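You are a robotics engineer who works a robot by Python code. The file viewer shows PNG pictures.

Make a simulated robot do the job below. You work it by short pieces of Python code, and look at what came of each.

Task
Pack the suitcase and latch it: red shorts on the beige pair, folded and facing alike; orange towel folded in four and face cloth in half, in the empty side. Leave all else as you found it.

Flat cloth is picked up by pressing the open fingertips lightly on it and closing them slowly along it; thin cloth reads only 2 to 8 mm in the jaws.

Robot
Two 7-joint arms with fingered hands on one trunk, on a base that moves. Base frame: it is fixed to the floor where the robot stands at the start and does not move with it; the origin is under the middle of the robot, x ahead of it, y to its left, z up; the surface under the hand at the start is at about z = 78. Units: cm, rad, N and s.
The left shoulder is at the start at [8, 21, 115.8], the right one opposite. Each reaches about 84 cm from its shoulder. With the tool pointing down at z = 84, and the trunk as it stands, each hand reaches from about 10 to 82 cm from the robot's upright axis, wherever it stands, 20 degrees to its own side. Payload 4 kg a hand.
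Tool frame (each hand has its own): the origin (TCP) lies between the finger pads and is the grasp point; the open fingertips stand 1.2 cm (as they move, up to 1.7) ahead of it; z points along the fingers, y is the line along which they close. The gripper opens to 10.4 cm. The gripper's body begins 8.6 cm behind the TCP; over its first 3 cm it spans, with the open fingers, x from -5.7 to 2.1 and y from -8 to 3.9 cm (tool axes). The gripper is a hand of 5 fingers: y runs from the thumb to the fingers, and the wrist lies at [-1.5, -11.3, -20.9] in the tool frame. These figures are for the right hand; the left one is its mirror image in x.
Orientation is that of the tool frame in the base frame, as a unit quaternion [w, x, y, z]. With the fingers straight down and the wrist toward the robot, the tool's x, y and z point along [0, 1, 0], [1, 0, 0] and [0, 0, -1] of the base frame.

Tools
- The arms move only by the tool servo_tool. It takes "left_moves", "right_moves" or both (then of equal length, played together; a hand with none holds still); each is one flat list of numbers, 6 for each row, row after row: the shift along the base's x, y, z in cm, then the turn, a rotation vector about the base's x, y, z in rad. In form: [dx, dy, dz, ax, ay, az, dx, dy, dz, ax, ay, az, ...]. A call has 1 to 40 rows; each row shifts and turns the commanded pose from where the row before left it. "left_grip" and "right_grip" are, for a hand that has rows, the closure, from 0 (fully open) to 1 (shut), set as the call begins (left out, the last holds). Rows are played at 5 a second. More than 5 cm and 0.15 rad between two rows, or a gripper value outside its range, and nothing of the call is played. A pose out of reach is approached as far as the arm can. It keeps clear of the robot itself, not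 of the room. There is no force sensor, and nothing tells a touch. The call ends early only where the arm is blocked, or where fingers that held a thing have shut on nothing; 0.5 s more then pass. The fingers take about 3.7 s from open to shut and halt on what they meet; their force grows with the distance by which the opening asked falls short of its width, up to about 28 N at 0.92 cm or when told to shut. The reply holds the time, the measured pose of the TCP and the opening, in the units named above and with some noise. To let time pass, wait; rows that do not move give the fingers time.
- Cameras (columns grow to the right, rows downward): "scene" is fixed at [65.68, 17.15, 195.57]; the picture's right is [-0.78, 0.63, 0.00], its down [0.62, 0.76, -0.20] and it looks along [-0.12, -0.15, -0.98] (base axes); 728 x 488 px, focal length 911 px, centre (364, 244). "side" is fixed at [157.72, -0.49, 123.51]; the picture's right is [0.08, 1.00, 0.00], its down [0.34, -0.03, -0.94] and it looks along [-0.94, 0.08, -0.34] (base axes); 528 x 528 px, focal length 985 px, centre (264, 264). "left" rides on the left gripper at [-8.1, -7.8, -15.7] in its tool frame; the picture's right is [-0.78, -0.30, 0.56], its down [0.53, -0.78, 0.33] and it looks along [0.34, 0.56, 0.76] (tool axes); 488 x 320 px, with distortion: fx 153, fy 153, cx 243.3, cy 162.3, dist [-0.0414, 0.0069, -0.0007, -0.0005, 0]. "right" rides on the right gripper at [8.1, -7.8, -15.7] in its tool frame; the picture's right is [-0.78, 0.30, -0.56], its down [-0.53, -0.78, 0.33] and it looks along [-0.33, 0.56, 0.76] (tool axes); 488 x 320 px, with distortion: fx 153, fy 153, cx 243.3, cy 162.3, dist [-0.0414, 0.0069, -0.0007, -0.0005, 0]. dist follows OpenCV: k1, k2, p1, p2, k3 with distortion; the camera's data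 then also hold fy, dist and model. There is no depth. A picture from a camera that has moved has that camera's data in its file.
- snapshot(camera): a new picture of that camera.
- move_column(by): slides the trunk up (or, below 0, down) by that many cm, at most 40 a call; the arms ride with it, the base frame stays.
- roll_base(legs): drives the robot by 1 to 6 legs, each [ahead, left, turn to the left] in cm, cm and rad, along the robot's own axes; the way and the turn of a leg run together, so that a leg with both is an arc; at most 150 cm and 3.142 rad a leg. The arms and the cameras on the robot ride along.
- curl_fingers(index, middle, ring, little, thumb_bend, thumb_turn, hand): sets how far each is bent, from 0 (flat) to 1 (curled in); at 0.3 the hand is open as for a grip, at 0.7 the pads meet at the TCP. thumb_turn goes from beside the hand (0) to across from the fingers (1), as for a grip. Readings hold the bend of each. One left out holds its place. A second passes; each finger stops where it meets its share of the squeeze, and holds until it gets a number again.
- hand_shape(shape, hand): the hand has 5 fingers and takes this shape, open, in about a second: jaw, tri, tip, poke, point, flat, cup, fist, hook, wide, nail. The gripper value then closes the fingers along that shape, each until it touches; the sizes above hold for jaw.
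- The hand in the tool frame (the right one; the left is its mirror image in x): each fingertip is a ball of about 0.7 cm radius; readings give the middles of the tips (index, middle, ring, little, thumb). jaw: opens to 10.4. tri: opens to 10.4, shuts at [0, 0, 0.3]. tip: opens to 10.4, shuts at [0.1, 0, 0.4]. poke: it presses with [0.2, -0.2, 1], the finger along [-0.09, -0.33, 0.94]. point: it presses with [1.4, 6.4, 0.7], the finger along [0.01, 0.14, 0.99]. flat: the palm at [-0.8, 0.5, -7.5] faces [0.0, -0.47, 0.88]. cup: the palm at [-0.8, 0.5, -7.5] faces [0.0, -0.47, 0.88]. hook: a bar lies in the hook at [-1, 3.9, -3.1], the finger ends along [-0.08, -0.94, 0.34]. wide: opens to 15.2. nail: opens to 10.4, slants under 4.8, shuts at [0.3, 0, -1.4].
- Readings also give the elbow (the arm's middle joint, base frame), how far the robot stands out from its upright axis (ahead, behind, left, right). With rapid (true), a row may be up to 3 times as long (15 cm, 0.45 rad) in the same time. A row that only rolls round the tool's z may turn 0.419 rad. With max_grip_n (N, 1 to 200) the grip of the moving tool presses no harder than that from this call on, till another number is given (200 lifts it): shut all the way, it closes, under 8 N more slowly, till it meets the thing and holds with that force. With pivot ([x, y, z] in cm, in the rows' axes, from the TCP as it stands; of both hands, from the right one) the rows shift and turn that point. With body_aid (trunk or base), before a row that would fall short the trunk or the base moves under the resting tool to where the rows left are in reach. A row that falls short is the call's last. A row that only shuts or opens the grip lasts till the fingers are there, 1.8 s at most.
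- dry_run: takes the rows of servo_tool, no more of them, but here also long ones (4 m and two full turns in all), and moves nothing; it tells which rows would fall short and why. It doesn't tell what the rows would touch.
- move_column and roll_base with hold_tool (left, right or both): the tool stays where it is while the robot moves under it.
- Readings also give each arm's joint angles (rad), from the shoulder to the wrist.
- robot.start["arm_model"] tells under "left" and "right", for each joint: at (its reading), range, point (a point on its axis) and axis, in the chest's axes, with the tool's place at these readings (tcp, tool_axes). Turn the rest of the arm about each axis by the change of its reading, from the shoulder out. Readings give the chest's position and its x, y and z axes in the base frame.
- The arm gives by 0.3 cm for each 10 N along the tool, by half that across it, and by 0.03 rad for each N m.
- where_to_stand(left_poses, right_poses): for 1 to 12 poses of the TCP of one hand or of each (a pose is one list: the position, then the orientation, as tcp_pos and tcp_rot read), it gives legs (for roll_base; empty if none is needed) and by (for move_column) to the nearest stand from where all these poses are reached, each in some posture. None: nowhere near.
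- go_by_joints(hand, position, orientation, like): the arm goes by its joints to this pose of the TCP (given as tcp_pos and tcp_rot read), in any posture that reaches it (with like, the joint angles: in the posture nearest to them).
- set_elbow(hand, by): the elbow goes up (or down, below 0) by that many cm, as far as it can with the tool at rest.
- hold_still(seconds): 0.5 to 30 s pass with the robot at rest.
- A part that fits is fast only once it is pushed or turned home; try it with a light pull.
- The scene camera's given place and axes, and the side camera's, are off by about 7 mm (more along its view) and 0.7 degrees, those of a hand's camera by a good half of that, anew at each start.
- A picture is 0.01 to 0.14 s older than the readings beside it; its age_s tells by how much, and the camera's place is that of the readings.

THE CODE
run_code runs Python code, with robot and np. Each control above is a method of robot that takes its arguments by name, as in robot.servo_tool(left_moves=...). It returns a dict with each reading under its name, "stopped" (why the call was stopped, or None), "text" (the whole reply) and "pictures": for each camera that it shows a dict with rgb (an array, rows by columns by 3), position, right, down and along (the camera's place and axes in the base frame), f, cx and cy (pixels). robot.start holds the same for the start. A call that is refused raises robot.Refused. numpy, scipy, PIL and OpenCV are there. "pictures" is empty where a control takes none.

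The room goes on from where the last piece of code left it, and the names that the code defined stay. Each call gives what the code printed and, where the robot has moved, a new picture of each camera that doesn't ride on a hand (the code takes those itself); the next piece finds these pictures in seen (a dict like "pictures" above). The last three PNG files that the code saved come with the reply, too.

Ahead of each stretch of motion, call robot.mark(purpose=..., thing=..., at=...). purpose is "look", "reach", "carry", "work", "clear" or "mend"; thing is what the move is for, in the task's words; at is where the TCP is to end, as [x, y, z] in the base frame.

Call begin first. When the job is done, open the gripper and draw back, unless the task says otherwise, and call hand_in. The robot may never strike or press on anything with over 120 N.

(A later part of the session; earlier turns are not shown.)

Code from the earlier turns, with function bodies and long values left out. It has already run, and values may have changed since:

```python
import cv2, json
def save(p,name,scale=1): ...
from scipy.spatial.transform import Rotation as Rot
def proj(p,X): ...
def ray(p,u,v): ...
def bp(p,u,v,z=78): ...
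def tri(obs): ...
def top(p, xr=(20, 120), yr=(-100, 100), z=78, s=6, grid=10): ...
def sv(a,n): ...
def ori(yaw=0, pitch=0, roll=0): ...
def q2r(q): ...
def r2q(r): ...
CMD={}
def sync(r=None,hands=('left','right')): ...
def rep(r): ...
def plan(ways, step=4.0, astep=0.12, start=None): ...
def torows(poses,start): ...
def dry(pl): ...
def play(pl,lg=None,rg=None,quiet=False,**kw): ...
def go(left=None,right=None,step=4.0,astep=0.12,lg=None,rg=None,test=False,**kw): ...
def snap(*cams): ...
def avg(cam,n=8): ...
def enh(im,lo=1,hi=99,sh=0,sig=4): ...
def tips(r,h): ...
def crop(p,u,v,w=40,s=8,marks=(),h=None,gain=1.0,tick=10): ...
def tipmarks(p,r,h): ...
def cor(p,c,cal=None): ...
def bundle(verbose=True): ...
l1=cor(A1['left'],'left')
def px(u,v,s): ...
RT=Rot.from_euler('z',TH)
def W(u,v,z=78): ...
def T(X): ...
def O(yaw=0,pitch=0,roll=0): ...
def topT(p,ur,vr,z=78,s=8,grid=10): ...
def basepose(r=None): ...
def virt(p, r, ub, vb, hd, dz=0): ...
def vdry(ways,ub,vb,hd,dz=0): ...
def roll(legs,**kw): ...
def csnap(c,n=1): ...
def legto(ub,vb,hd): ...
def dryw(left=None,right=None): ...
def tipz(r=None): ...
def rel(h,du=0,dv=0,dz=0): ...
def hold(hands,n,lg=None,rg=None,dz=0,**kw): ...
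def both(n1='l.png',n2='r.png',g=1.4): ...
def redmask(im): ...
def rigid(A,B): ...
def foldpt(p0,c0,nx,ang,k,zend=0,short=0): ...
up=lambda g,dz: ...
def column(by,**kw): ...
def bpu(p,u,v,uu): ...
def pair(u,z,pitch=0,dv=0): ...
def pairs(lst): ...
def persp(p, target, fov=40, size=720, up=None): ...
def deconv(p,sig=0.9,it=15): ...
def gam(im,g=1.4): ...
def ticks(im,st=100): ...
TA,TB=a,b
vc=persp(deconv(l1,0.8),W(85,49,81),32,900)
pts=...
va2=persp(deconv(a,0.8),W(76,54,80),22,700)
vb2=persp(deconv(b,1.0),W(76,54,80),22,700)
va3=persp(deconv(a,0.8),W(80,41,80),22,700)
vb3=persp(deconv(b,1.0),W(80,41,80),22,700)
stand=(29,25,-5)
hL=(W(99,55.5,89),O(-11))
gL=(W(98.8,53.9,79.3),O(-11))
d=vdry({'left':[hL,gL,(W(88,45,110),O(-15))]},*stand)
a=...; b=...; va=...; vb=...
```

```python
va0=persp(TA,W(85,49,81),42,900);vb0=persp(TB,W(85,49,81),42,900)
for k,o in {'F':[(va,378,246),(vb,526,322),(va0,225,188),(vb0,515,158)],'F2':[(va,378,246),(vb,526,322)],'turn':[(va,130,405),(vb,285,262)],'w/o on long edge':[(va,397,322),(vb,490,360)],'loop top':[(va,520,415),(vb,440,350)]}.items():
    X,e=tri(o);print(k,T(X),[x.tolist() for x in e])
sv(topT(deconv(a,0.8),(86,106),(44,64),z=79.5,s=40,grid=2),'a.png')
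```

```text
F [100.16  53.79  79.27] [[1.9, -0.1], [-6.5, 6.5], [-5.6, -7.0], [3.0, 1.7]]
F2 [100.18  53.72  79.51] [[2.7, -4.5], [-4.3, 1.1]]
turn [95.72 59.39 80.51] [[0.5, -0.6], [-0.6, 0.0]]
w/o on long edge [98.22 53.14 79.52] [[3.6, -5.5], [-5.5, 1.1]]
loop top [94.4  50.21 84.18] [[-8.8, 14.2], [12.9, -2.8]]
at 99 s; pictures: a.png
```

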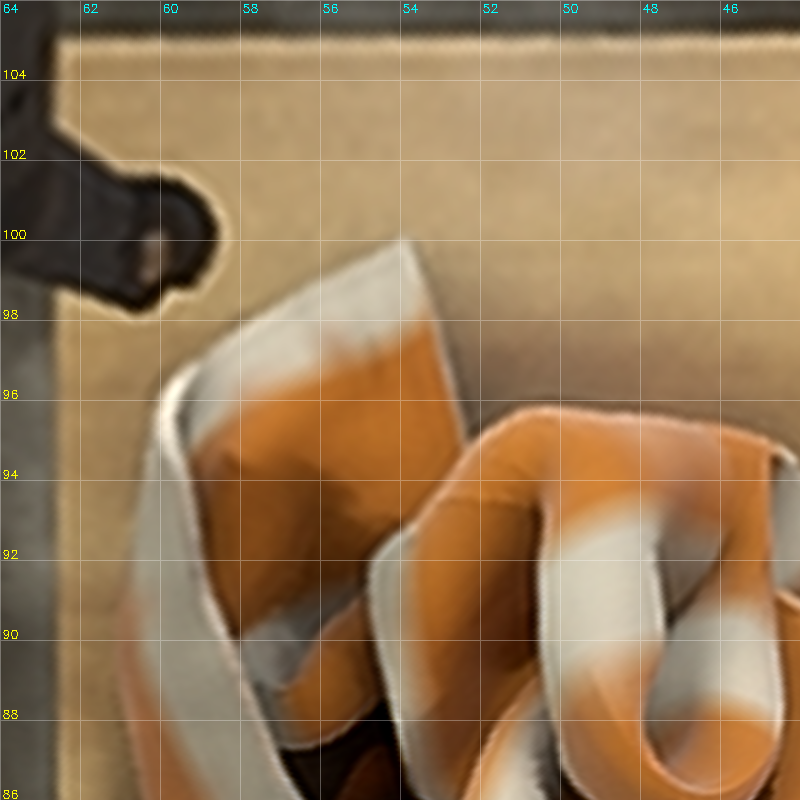

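```python
gL=(W(98.6,54.6,79.1),O(-20))
if dryw([up(gL,4),gL]):
    r=go([up(gL,4),gL],step=[2,1.1],lg=0.59); tipz()
    a0=csnap('left',3)
    e=r['left_tcp_pos'][2]-CMD['left'][0][2]
    print('press',e)
    sv(crop(a0,250,190,w=70,s=6,gain=1.3,tick=20),'a.png')
```

```text
every row is in reach
t 100.8 stopped None base [24.89, 28.88, 0.062] chest z 123.68
  left [89.63, 68.43, 79.27] err [0.06 0.01 0.17] [0.    0.003 0.003] gap 4.35 elb [49.5, 67.9, 106.8] q [ 0.65  1.   -1.1   0.56  1.25 -0.74 -0.59]
  right [81.97, 40.37, 92.99] err [-0.01 -0.04 -0.01] [-0.001 -0.002 -0.001] gap 5.1 elb [61.6, 4.3, 111.7] q [ 0.14  1.18 -1.35  1.2   0.9  -1.    0.37]
  tips left [[101.14, 53.12, 78.87], [101.73, 54.61, 78.91], [102.22, 56.31, 79.21], [103.02, 57.44, 80.43], [95.97, 55.64, 78.96]] [0.54, 0.53, 0.54, 0.54, 0.52, 1.0]
  tips right [[89.3, 30.27, 92.53], [90.33, 28.96, 92.56], [91.34, 27.7, 92.97], [92.25, 26.41, 94.25], [84.23, 26.07, 92.7]] [0.5, 0.5, 0.5, 0.5, 0.5, 1.0]
press 0.1700000000000017
at 101 s; pictures: scene, side, a.png
```

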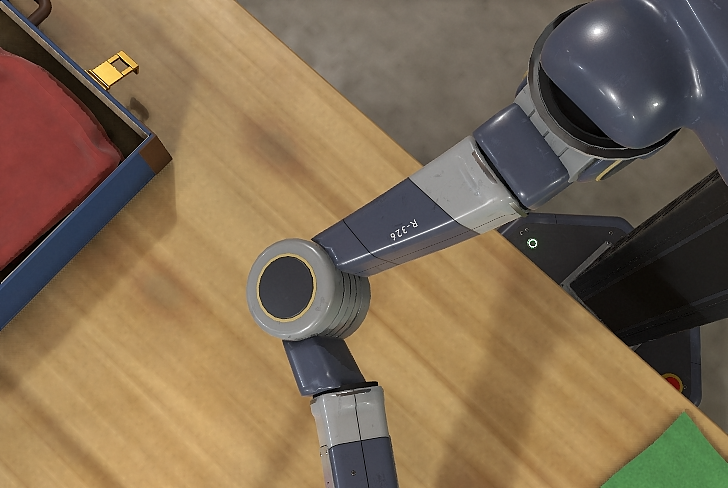

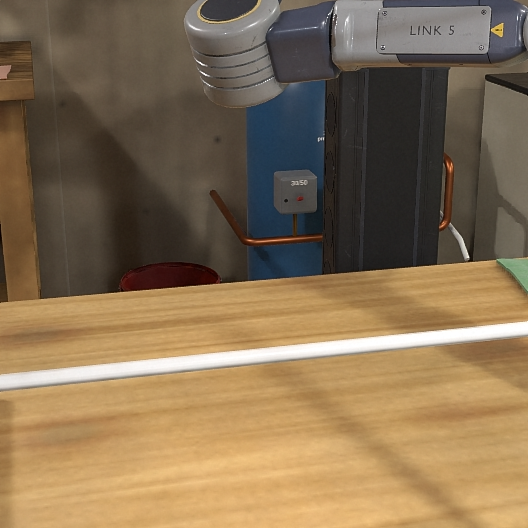

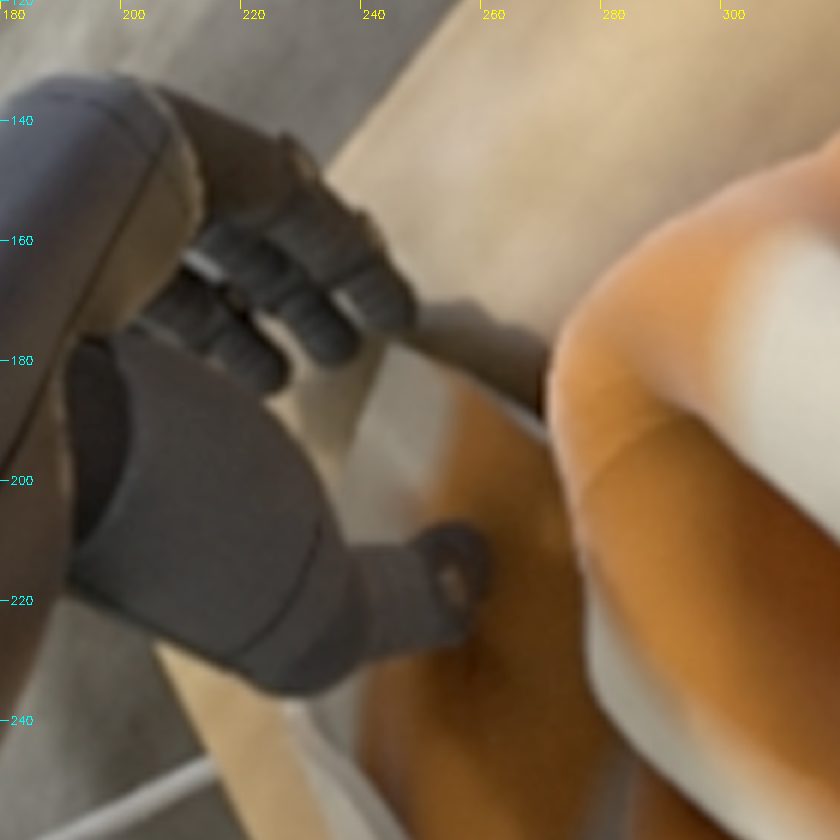

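```python
r=hold(['left'],10,lg=1,quiet=True)
a0=csnap('left',3)
robot.mark(purpose='carry',thing='orange towel',at=W(92,50,98).tolist())
r=go([(W(97.5,55,87),O(-20))],step=2)
a=csnap('left',3);b=csnap('right',3)
sv(np.hstack([crop(x,250,190,w=70,s=5,gain=1.3,tick=20) for x in (a0,a)]),'a.png');save(b,'r.png',2)
```

```text
t 107.0 stopped None base [24.89, 28.88, 0.062] chest z 123.69
  left [88.42, 68.63, 86.95] err [ 0.   -0.02 -0.05] [0.    0.003 0.003] gap 0.0 elb [47.2, 71.2, 108.5] q [ 0.8   1.07 -1.17  0.86  1.16 -0.9  -0.37]
  right [82.02, 40.41, 92.96] err [ 0.04  0.   -0.04] [ 0.    -0.    -0.001] gap 5.1 elb [61.6, 4.3, 111.7] q [ 0.14  1.18 -1.35  1.2   0.9  -1.    0.37]
at 107 s; pictures: scene, side, a.png, r.png
```

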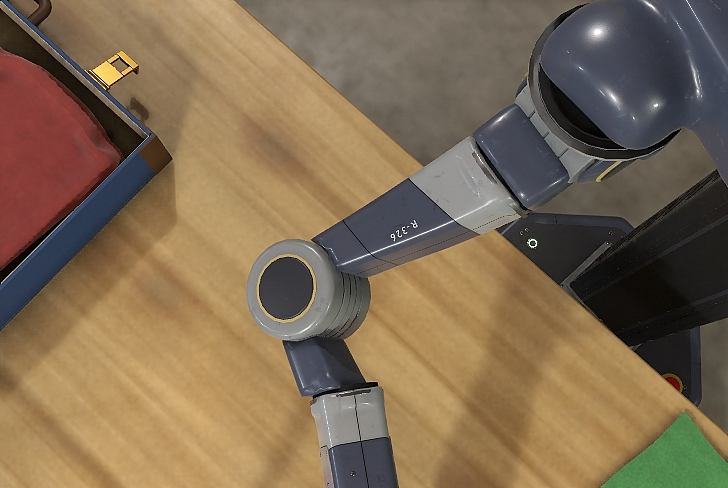

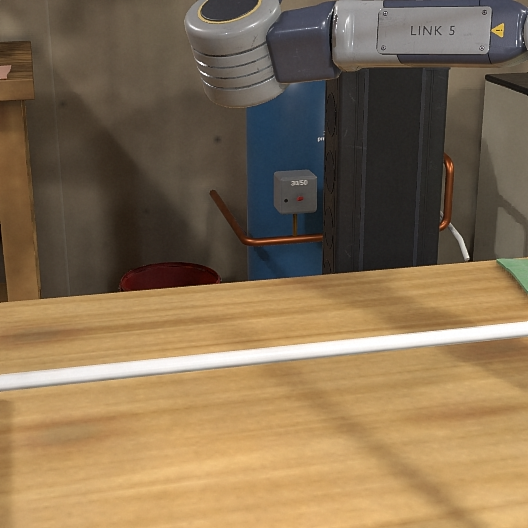

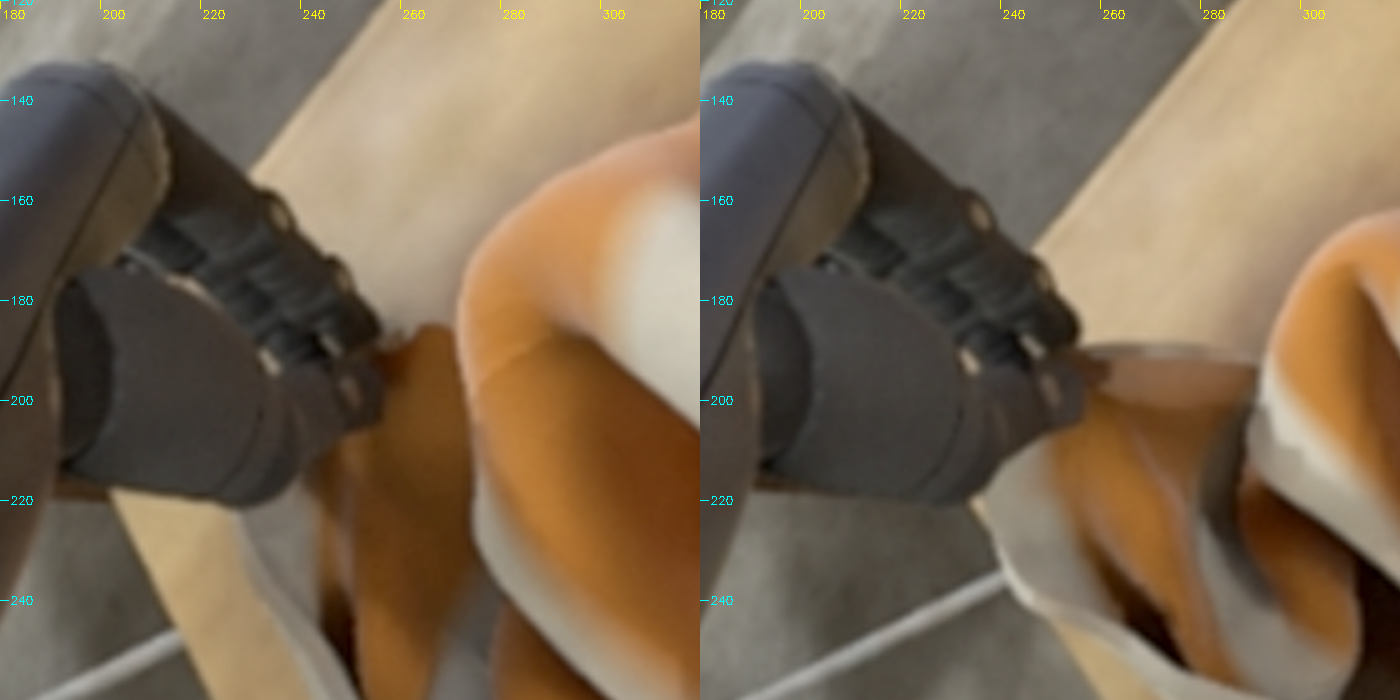

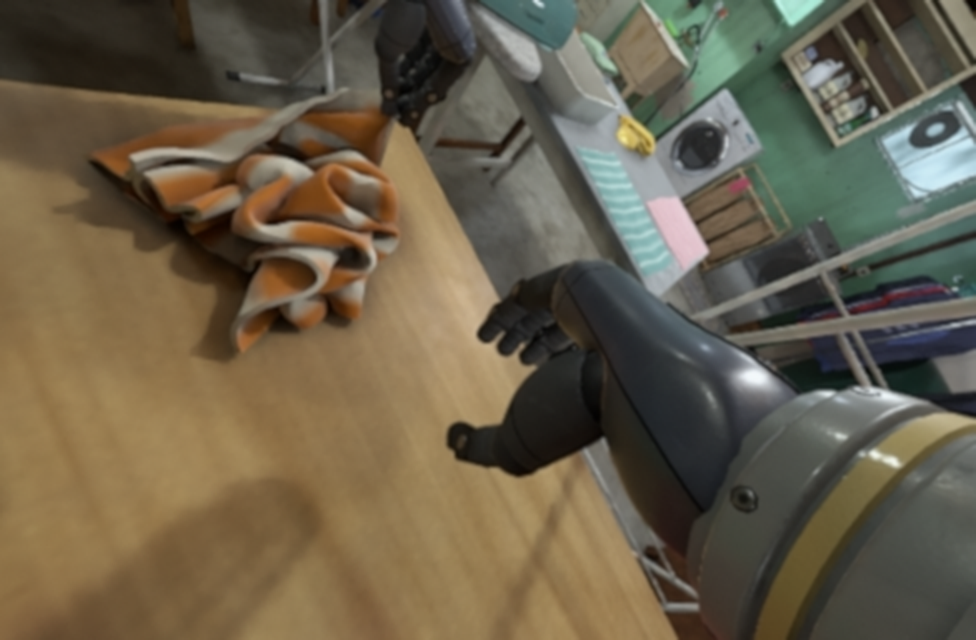

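```python
Lc=[(W(94,53,100),O(-20)),(W(88,47,119),O(-20))];Rc=[(W(82,25,96),O(35)),(W(76,22,100),O(35))]
if dryw(Lc,Rc):
    r=go(Lc,Rc,step=2.4)
    a=csnap('left',3);b=csnap('right',3);save(a,'l.png',2);save(b,'r.png',2)
    vb=persp(deconv(b,1.0,8),W(87,48,97),70,900);sv(ticks(gam(vb['rgb'],1.2)),'a.png')
```

```text
every row is in reach
t 110.5 stopped None base [24.89, 28.88, 0.062] chest z 123.7
  left [80.18, 59.24, 119.02] err [-0.01 -0.11  0.02] [0.    0.003 0.003] gap 0.0 elb [48.0, 75.7, 122.9] q [ 0.88  1.58 -0.96  1.44  1.33 -1.55  0.22]
  right [71.94, 32.77, 99.93] err [-0.03 -0.1  -0.07] [ 0.     0.    -0.001] gap 5.1 elb [58.9, -4.4, 112.1] q [ 0.47  1.19 -1.36  1.81  0.89 -1.29  0.56]
at 111 s; pictures: scene, side, l.png, r.png, a.png
```

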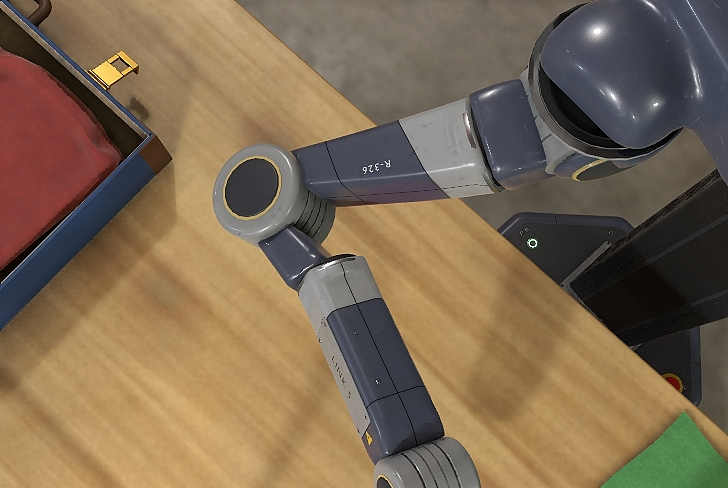

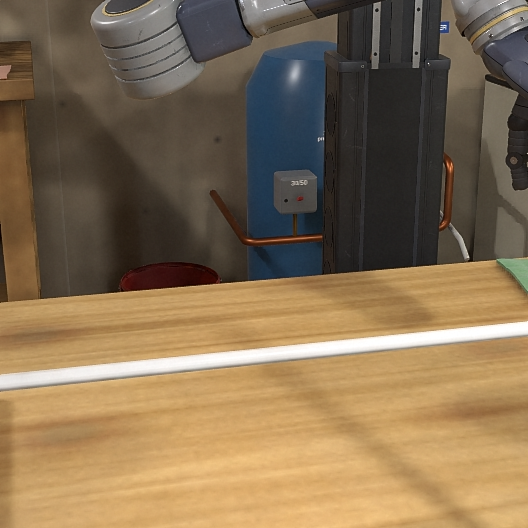

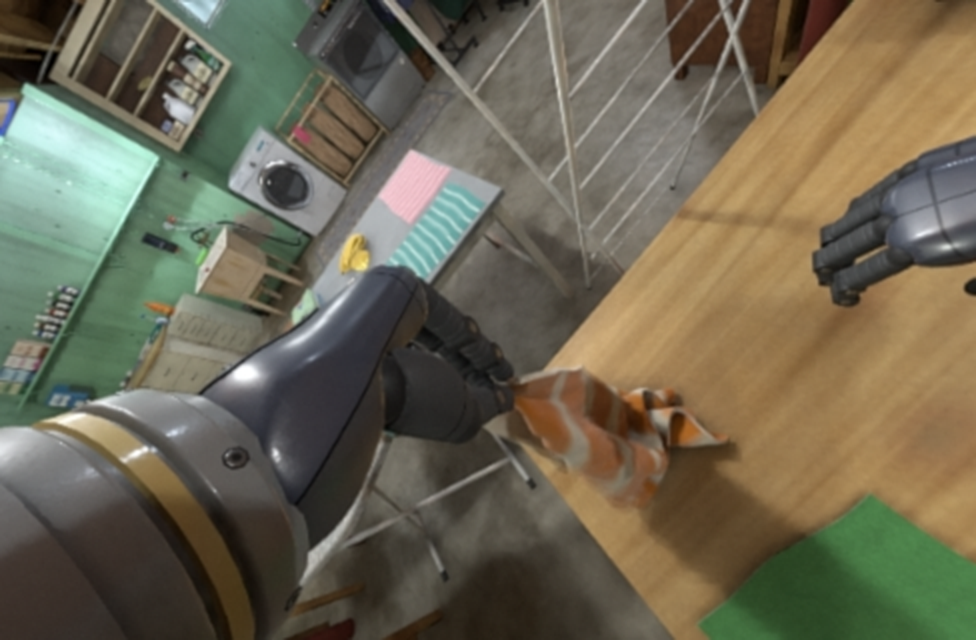

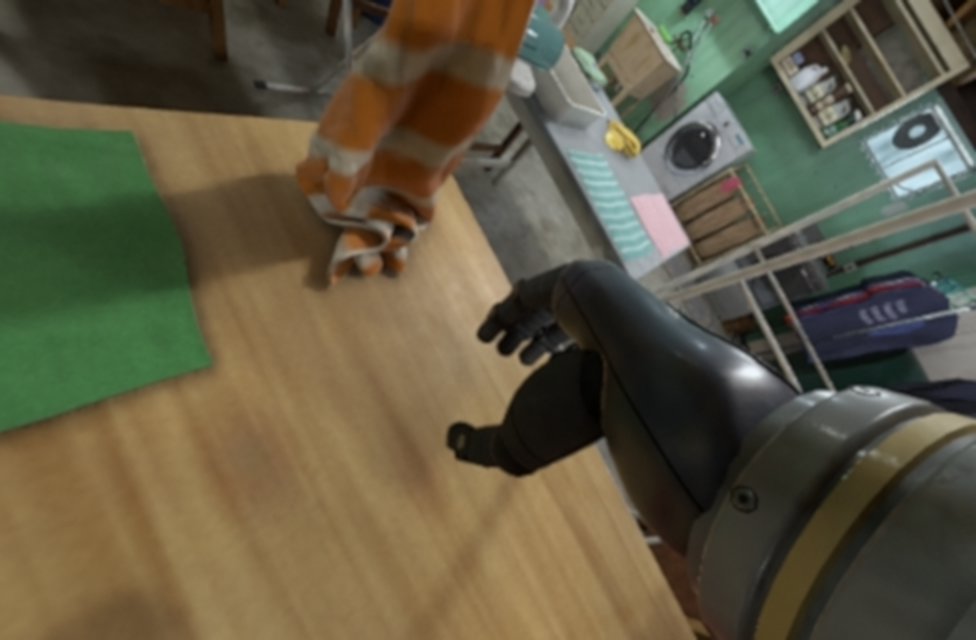

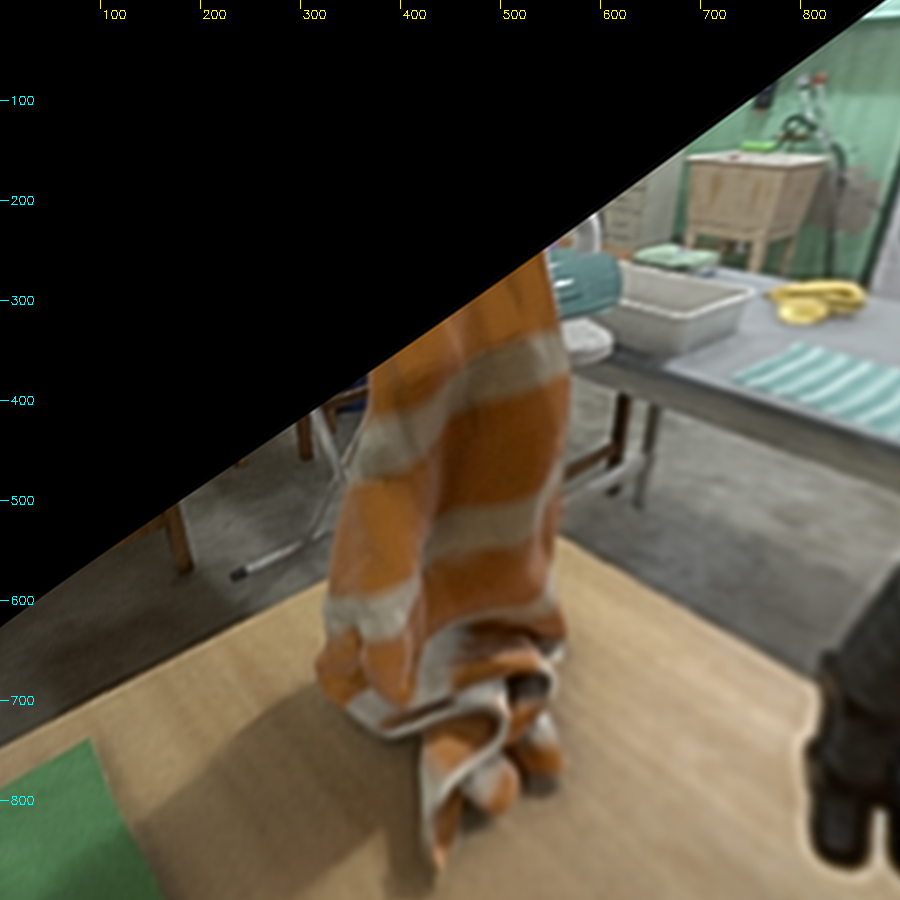

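```python
a=csnap('left',10);b=csnap('right',10)
va=persp(deconv(a,0.8),W(87,48,98),40,800,up=W(1,0,0));vb=persp(deconv(b,1.0),W(86,48,92),50,800)
sv(np.hstack([ticks(gam(v['rgb'],1.3)) for v in (va,vb)]),'a.png')
```

```text
at 114 s; pictures: a.png
```

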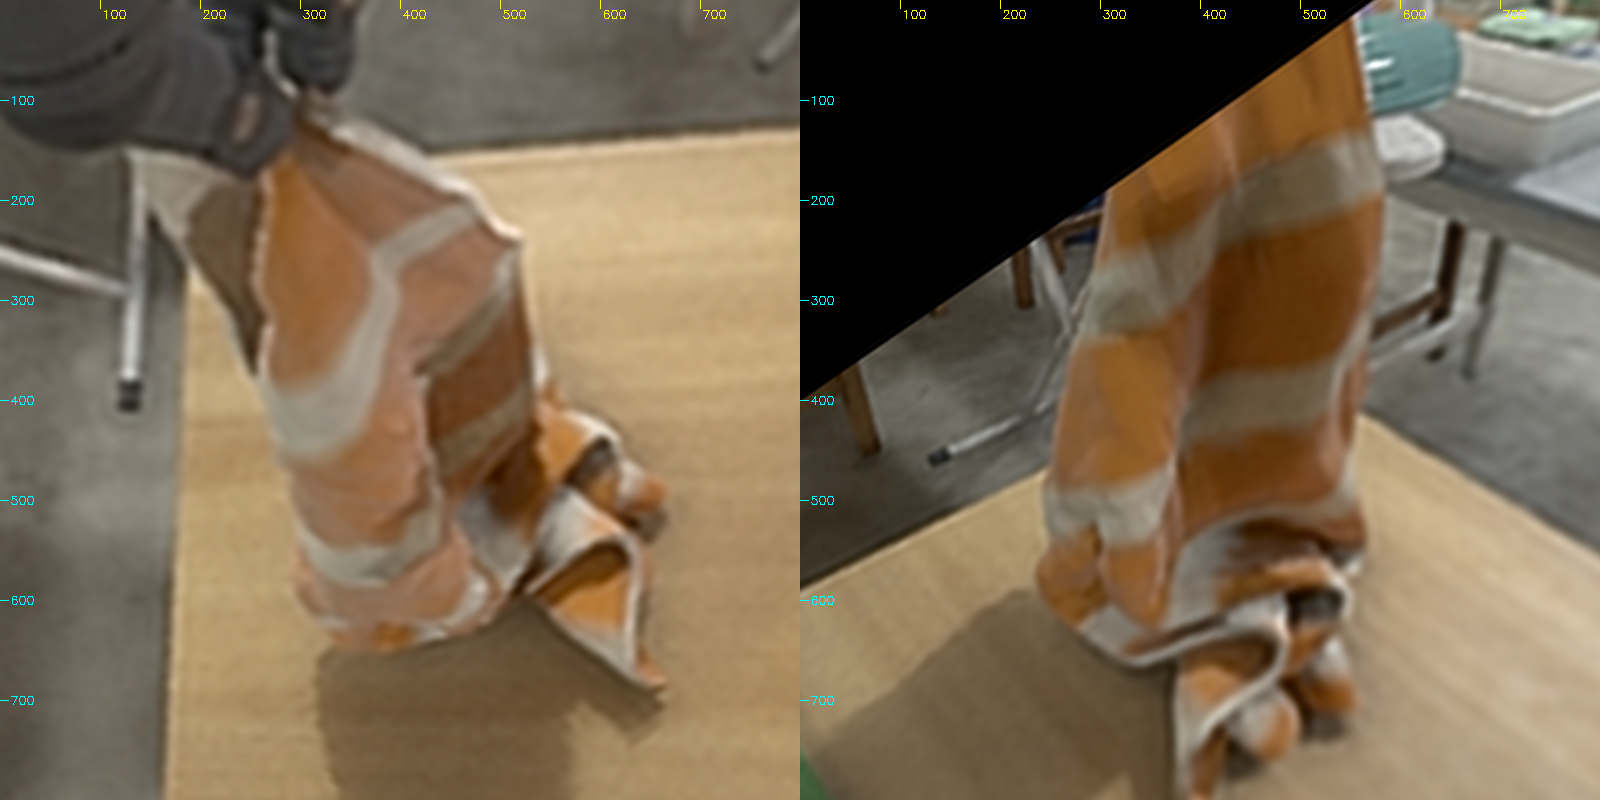

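```python
stand=(24,-12,0)
hL=(W(80,5,143),O(-15)); hR=(W(62,-20,106),O(40,10))
robot.mark(purpose='carry',thing='orange towel',at=hL[0].tolist())
d=vdry({'left':[hL],'right':[hR]},*stand,dz=18)
if 'every row is in reach' in d['text']:
    column(18)
    La=[virt(*hL,*stand)];Ra=[virt(*hR,*stand)]
    print(T(La[0][0]),T(Ra[0][0]))
    r=go(La,Ra,step=2.5)
    b=csnap('right');save(b,'r.png',2)
    r=roll([legto(*stand)])
    a=csnap('left',2);b=csnap('right',2);save(a,'l.png',2);save(b,'a.png',2)
```

```text
(24, -12, 0, 18) every row is in reach
t 116.3 stopped None base [24.89, 28.88, 0.062] chest z 141.74
  left [80.23, 59.28, 136.95] err [0. 0. 0.] [0. 0. 0.] gap 0.0 elb [47.9, 75.8, 141.0] q [ 0.89  1.58 -0.97  1.44  1.34 -1.54  0.22]
  right [72.04, 32.86, 117.82] err [0. 0. 0.] [0. 0. 0.] gap 5.1 elb [58.9, -4.4, 130.2] q [ 0.47  1.19 -1.37  1.81  0.89 -1.29  0.56]
[ 86.08  37.14 143.  ] [ 66.03  13.75 106.  ]
t 119.2 stopped None base [24.89, 28.88, 0.062] chest z 141.29
  left [79.65, 49.26, 143.02] err [-0.08 -0.06  0.02] [0.003 0.003 0.   ] gap 0.0 elb [52.7, 71.4, 146.4] q [ 0.67  1.78 -0.95  1.4   1.37 -1.65  0.45]
  right [63.3, 23.08, 106.12] err [-0.01 -0.17  0.12] [-0.004  0.001 -0.003] gap 5.1 elb [39.8, -14.9, 123.2] q [ 1.33  0.89 -2.1   2.14  0.42 -0.81  0.43]
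t 123.3 stopped None base [25.66, -8.29, 0.138] chest z 141.67
  left [78.39, 15.98, 143.09] err [0. 0. 0.] [0. 0. 0.] gap 0.0 elb [50.99, 35.4, 144.6] q [ 0.63  1.71 -0.87  1.41  1.27 -1.71  0.44]
  right [64.02, -11.37, 106.11] err [0. 0. 0.] [0. 0. 0.] gap 5.1 elb [43.4, -50.9, 123.5] q [ 1.34  0.89 -2.12  2.13  0.42 -0.8   0.43]
  stand [ 24.17 -11.95] -0.5  L [ 79.88   4.36 143.09]  R [ 61.67 -20.6  106.11]
at 124 s; pictures: scene, side, r.png, l.png, a.png
```

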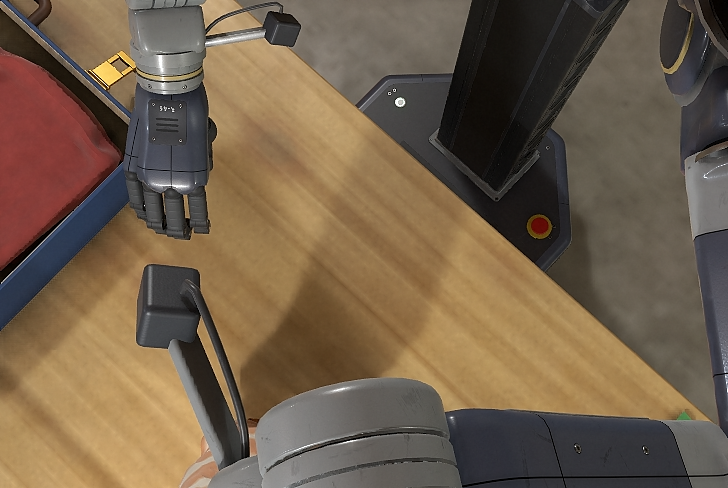

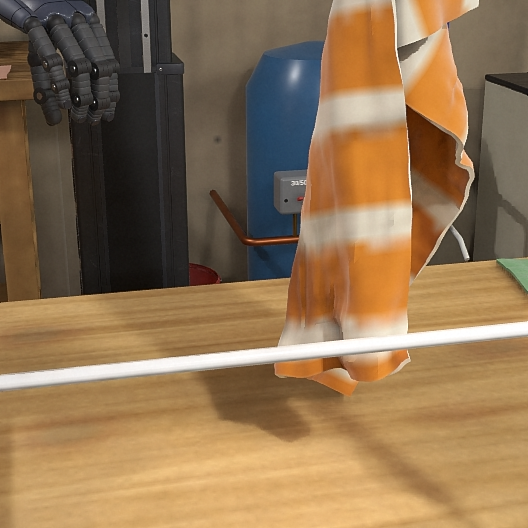

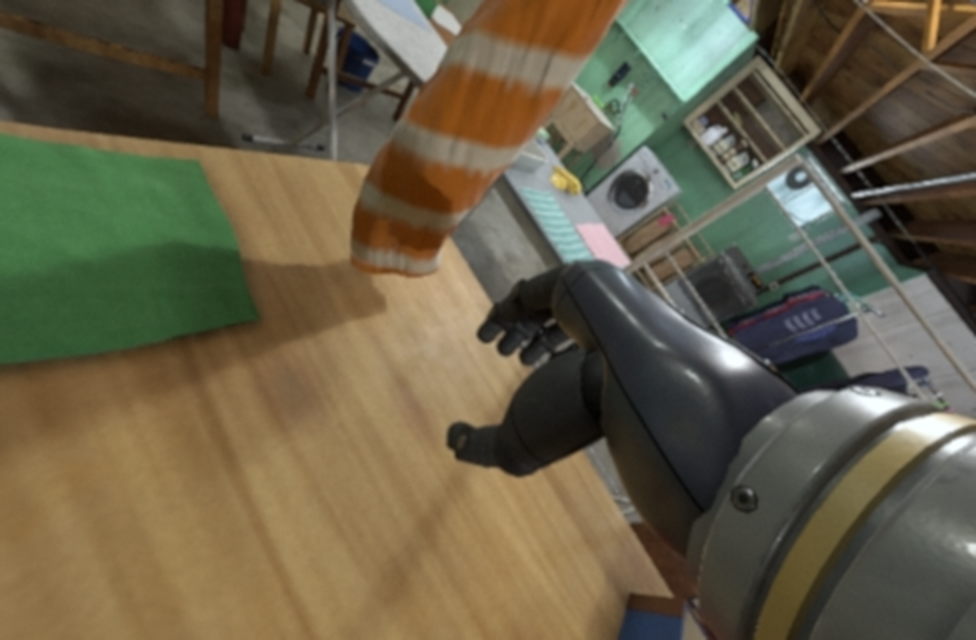

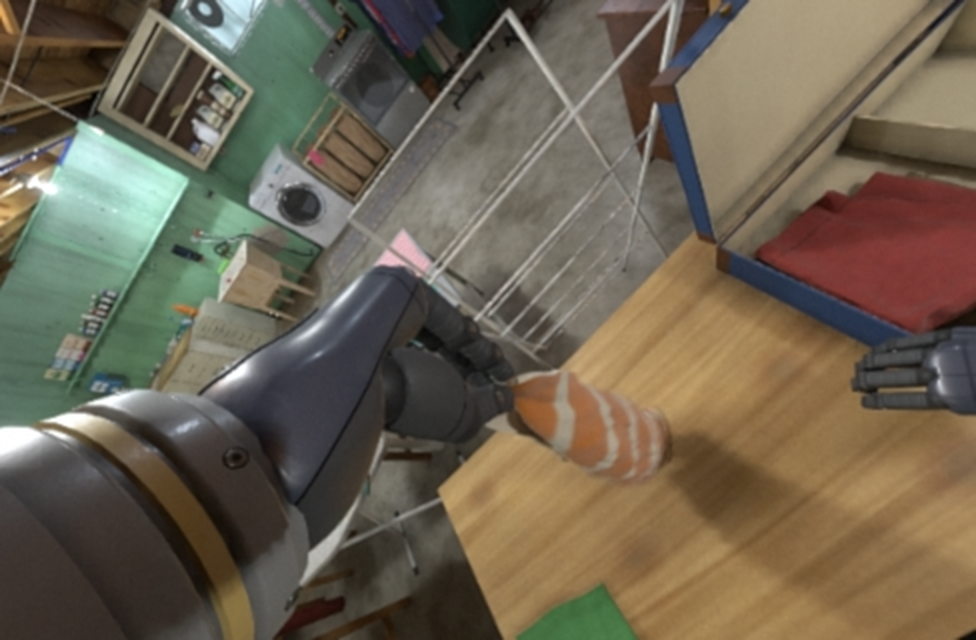

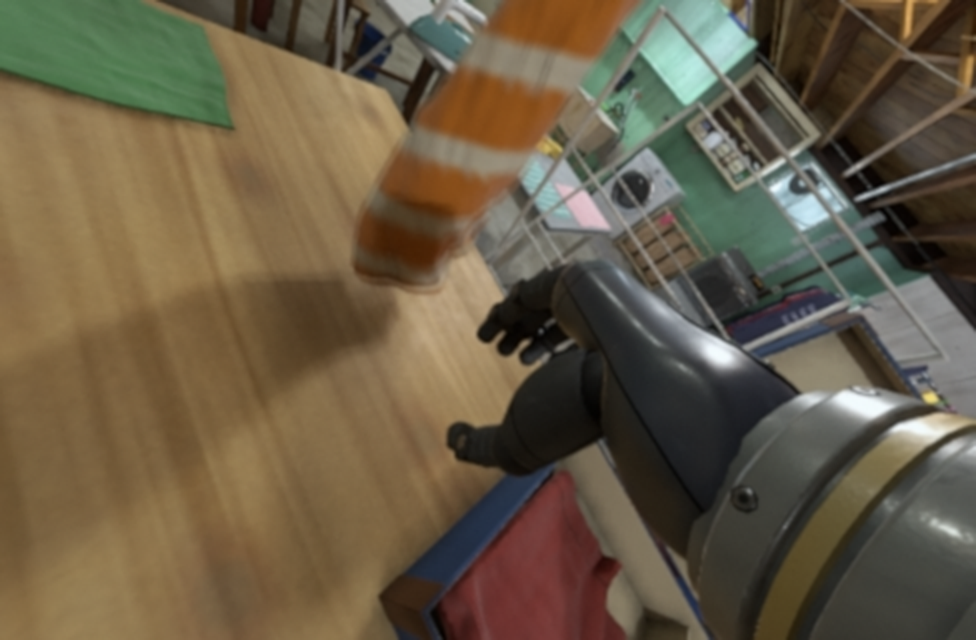

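```python
sd=csnap('side',6);a=csnap('left',6);b=csnap('right',6);s=csnap('scene',3)
vb=persp(deconv(b,1.0,8),W(80,3,92),40,700);va=persp(deconv(a,0.8),W(80,4,112),30,700,up=W(1,0,0))
sv(np.hstack([ticks(gam(v['rgb'],1.3)) for v in (va,vb)]),'a.png')
sv(crop(sd,380,205,w=130,h=205,s=2.4,tick=20),'b.png')
for q in [(478,3),(408,360),(350,393),(276,375),(472,170),(412,278)]: print(q,bpu(sd,*q,83),bpu(sd,*q,77))
for yaw,u,v,pt in [(-130,66,0,0),(-150,64,0,-10),(-170,62,0,-20),(-150,64,-8,-10)]:
    print(yaw,u,v,pt,end=' '); dryw([(W((80+u)/2,2,143),O((yaw-15)/2,pt/2)),(W(u,v,143),O(yaw,pt))])
```

```text
(478, 3) [ 83.     9.77 116.93] [ 77.    12.55 116.38]
(408, 360) [83.    5.42 87.15] [77.    7.84 84.14]
(350, 393) [83.    0.25 84.61] [77.    2.24 81.38]
(276, 375) [83.   -6.3  87.08] [77.   -4.85 84.05]
(472, 170) [ 83.    10.2  103.69] [ 77.    13.01 102.04]
(412, 278) [83.    5.43 94.7 ] [77.    7.85 92.31]
-130 66 0 0 every row is in reach
-150 64 0 -10 left hand would fall short: row 2 (row 2: the arm would meet the robot's body; short by 2.5 cm and 0.367 rad; no clear posture reaches the last pose from here; it does with the base 7.1 cm ahead and 7.1 to the left; it does with the tool turned by [-0.209, -0.157, -0.052] rad about the base axes; with body_aid the robot looks for a place from which the rows are in reach)
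-170 62 0 -20 left hand would fall short: row 2 (row 2: the arm would meet the robot's body; short by 5.3 cm and 0.785 rad; no clear posture reaches the last pose from here; it does with the base 14.1 cm ahead and 14.1 to the left; it does with the tool turned by [-0.209, -0.454, -0.122] rad about the base axes; with body_aid the robot looks for a place from which the rows are in reach)
-150 64 -8 -10 every row is in reach
at 131 s; pictures: scene, side, a.png, b.png
```

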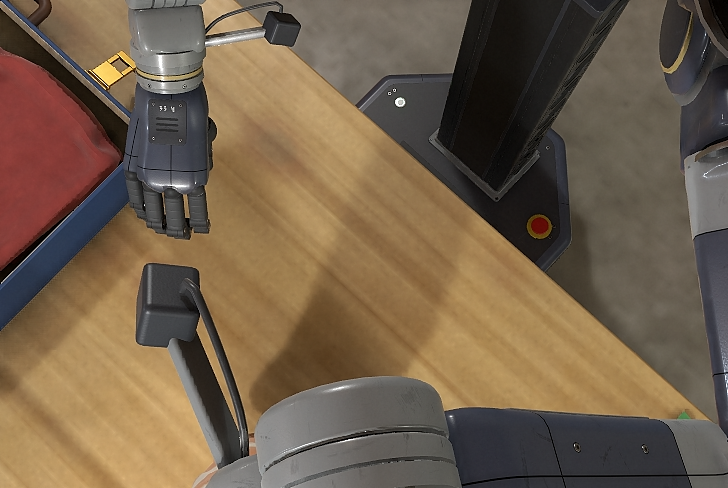

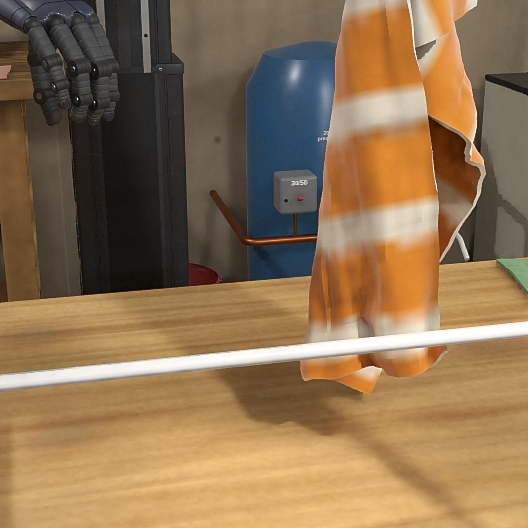

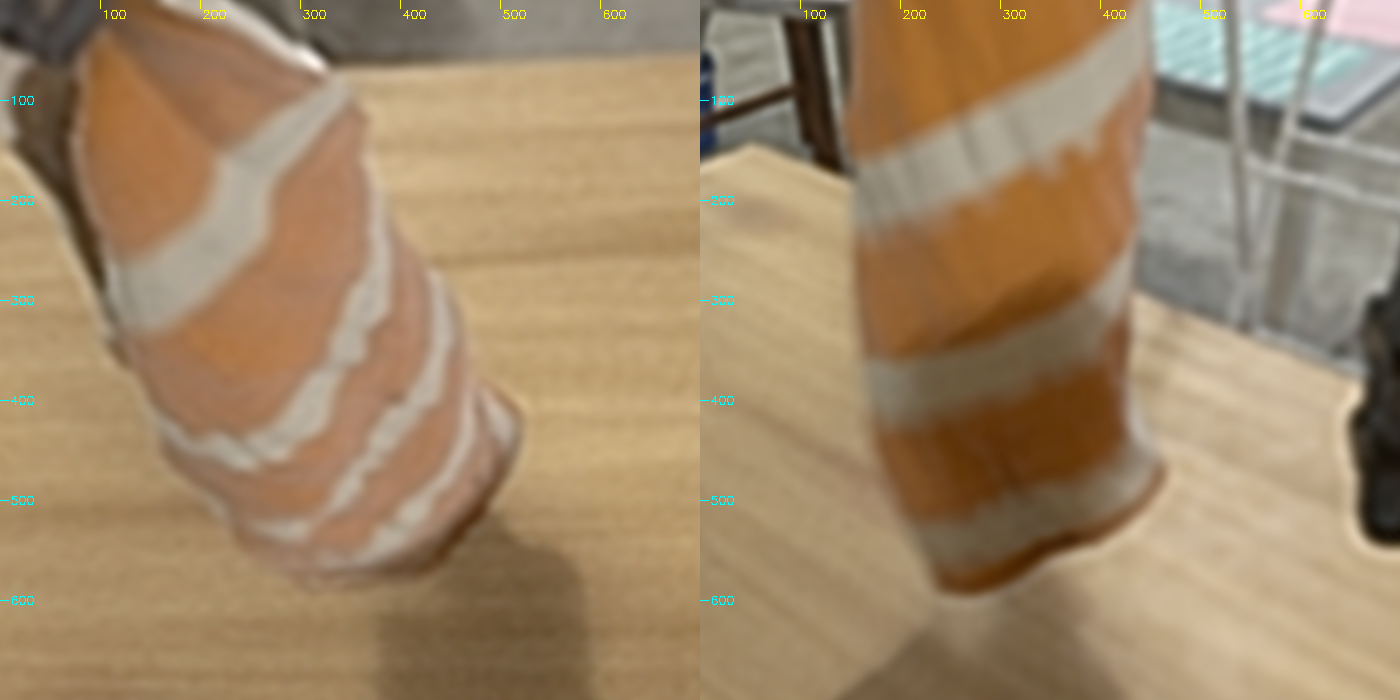

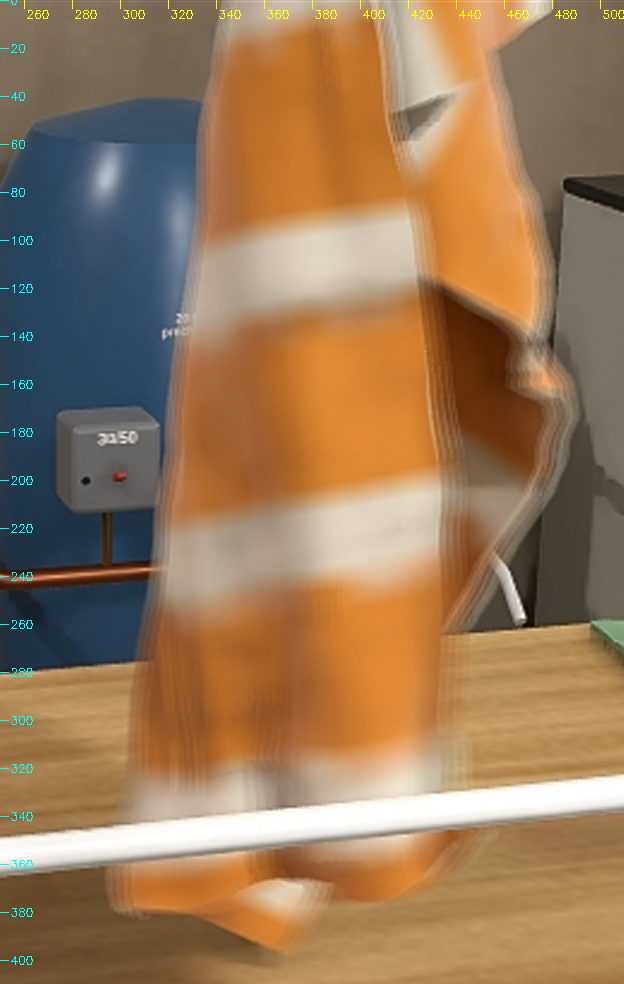

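```python
def frameT(z,y):
    z=np.array(z,float);z/=np.linalg.norm(z);y=np.array(y,float);y-=z*(y@z);y/=np.linalg.norm(y)
    return RT*Rot.from_matrix(np.stack([np.cross(y,z),y,z],1))
def dirv(a): return np.array([np.cos(np.radians(a)),np.sin(np.radians(a)),0])
def lipR(phi,el): return frameT(-dirv(phi)*np.cos(np.radians(el))-np.array([0,0,np.sin(np.radians(el))]),dirv(phi+90))
for yaw,u,v,z in [(-135,66,-3,144),(-145,64,-4,144),(-145,62,-2,144)]:
  for phi,el in [(-30,45),(-45,45)]:
    print(yaw,u,v,phi,el,end=': ')
    G=np.array([u-0.5,v-5,z-55.0])
    dryw([(W((80+u)/2,(4+v)/2,z),O((yaw-15)/2,-4)),(W(u,v,z),O(yaw,-8)),(W(u,v,z),O(yaw,-8))],
         [(W(64,-24,103),O(55,10)),(W(*(G+dirv(phi)*7+[0,-3,7])),lipR(phi,el)),(W(*G),lipR(phi,el))])
```

```text
-135 66 -3 -30 45: every row is in reach
-135 66 -3 -45 45: every row is in reach
-145 64 -4 -30 45: left hand would fall short: row 2, 3 (row 2: the arm would meet the robot's body; short by 1.0 cm and 0.122 rad; no clear posture reaches the last pose from here; it does with the base 10.0 cm ahead and 0.0 to the left; it does with the tool turned by [0.0, -0.262, -0.017] rad about the base axes; with body_aid the robot looks for a place from which the rows are in reach)
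-145 64 -4 -45 45: left hand would fall short: row 2, 3 (row 2: the arm would meet the robot's body; short by 1.0 cm and 0.122 rad; no clear posture reaches the last pose from here; it does with the base 10.0 cm ahead and 0.0 to the left; it does with the tool turned by [0.0, -0.262, -0.017] rad about the base axes; with body_aid the robot looks for a place from which the rows are in reach)
-145 62 -2 -30 45: left hand would fall short: row 2, 3 (row 2: the arm would meet the robot's body; short by 1.6 cm and 0.192 rad; no clear posture reaches the last pose from here; it does with the base 10.0 cm ahead and 0.0 to the left; it does with the tool turned by [0.0, -0.262, -0.017] rad about the base axes; with body_aid the robot looks for a place from which the rows are in reach)
-145 62 -2 -45 45: left hand would fall short: row 2, 3 (row 2: the arm would meet the robot's body; short by 1.6 cm and 0.192 rad; no clear posture reaches the last pose from here; it does with the base 10.0 cm ahead and 0.0 to the left; it does with the tool turned by [0.0, -0.262, -0.017] rad about the base axes; with body_aid the robot looks for a place from which the rows are in reach)
at 132 s; pictures: scene, side
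```

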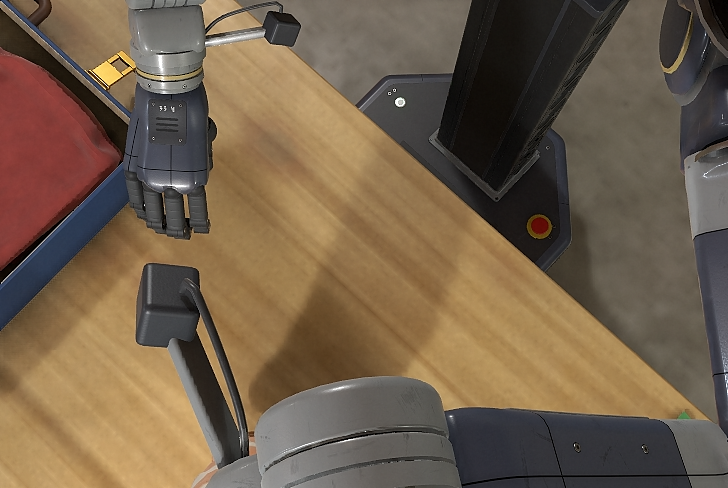

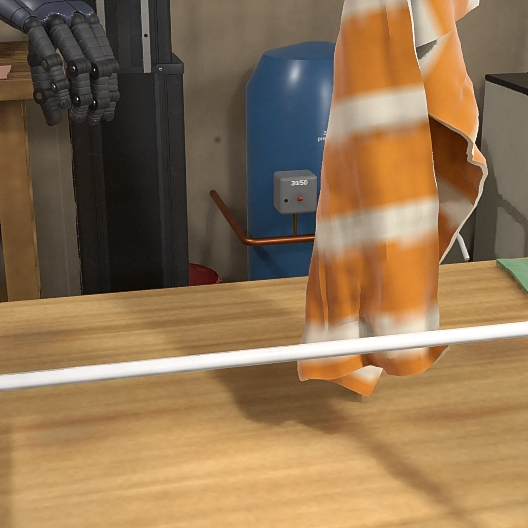

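```python
Lc=[(W(73,0.5,143.3),O(-75,-4)),(W(66,-3,143.5),O(-135,-8))]
Rc=[(W(68,-23,103),O(55,10)),(W(73,-19,98),lipR(-38,45))]
if dryw(Lc,Rc):
    robot.mark(purpose='reach',thing='orange towel, second corner',at=W(65.5,-8,89).tolist())
    r=go(Lc,Rc,step=1.5,astep=0.085,rg=0.35)
    import time; time.sleep(3.5)
    sd=csnap('side');b=csnap('right');a=csnap('left');save(b,'r.png',2);save(a,'l.png',2)
    vb=persp(deconv(b,1.0,6),W(66,-6,92),55,800);sv(ticks(gam(vb['rgb'],1.3)),'a.png')
```

```text
every row is in reach
t 137.4 stopped None base [25.66, -8.29, 0.138] chest z 141.64
  left [65.74, 6.72, 143.65] err [0.01 0.05 0.15] [-0.002  0.002  0.   ] gap 0.0 elb [53.4, 30.9, 150.6] q [ 0.45  1.91 -1.1   1.18  2.3  -2.01 -1.22]
  right [75.03, -8.04, 98.04] err [0.04 0.09 0.04] [-0.001  0.     0.002] gap 6.86 elb [59.5, -38.6, 125.8] q [ 0.48  1.01 -1.68  0.67  2.37 -1.15 -0.88]
at 139 s; pictures: scene, side, r.png, l.png, a.png
```

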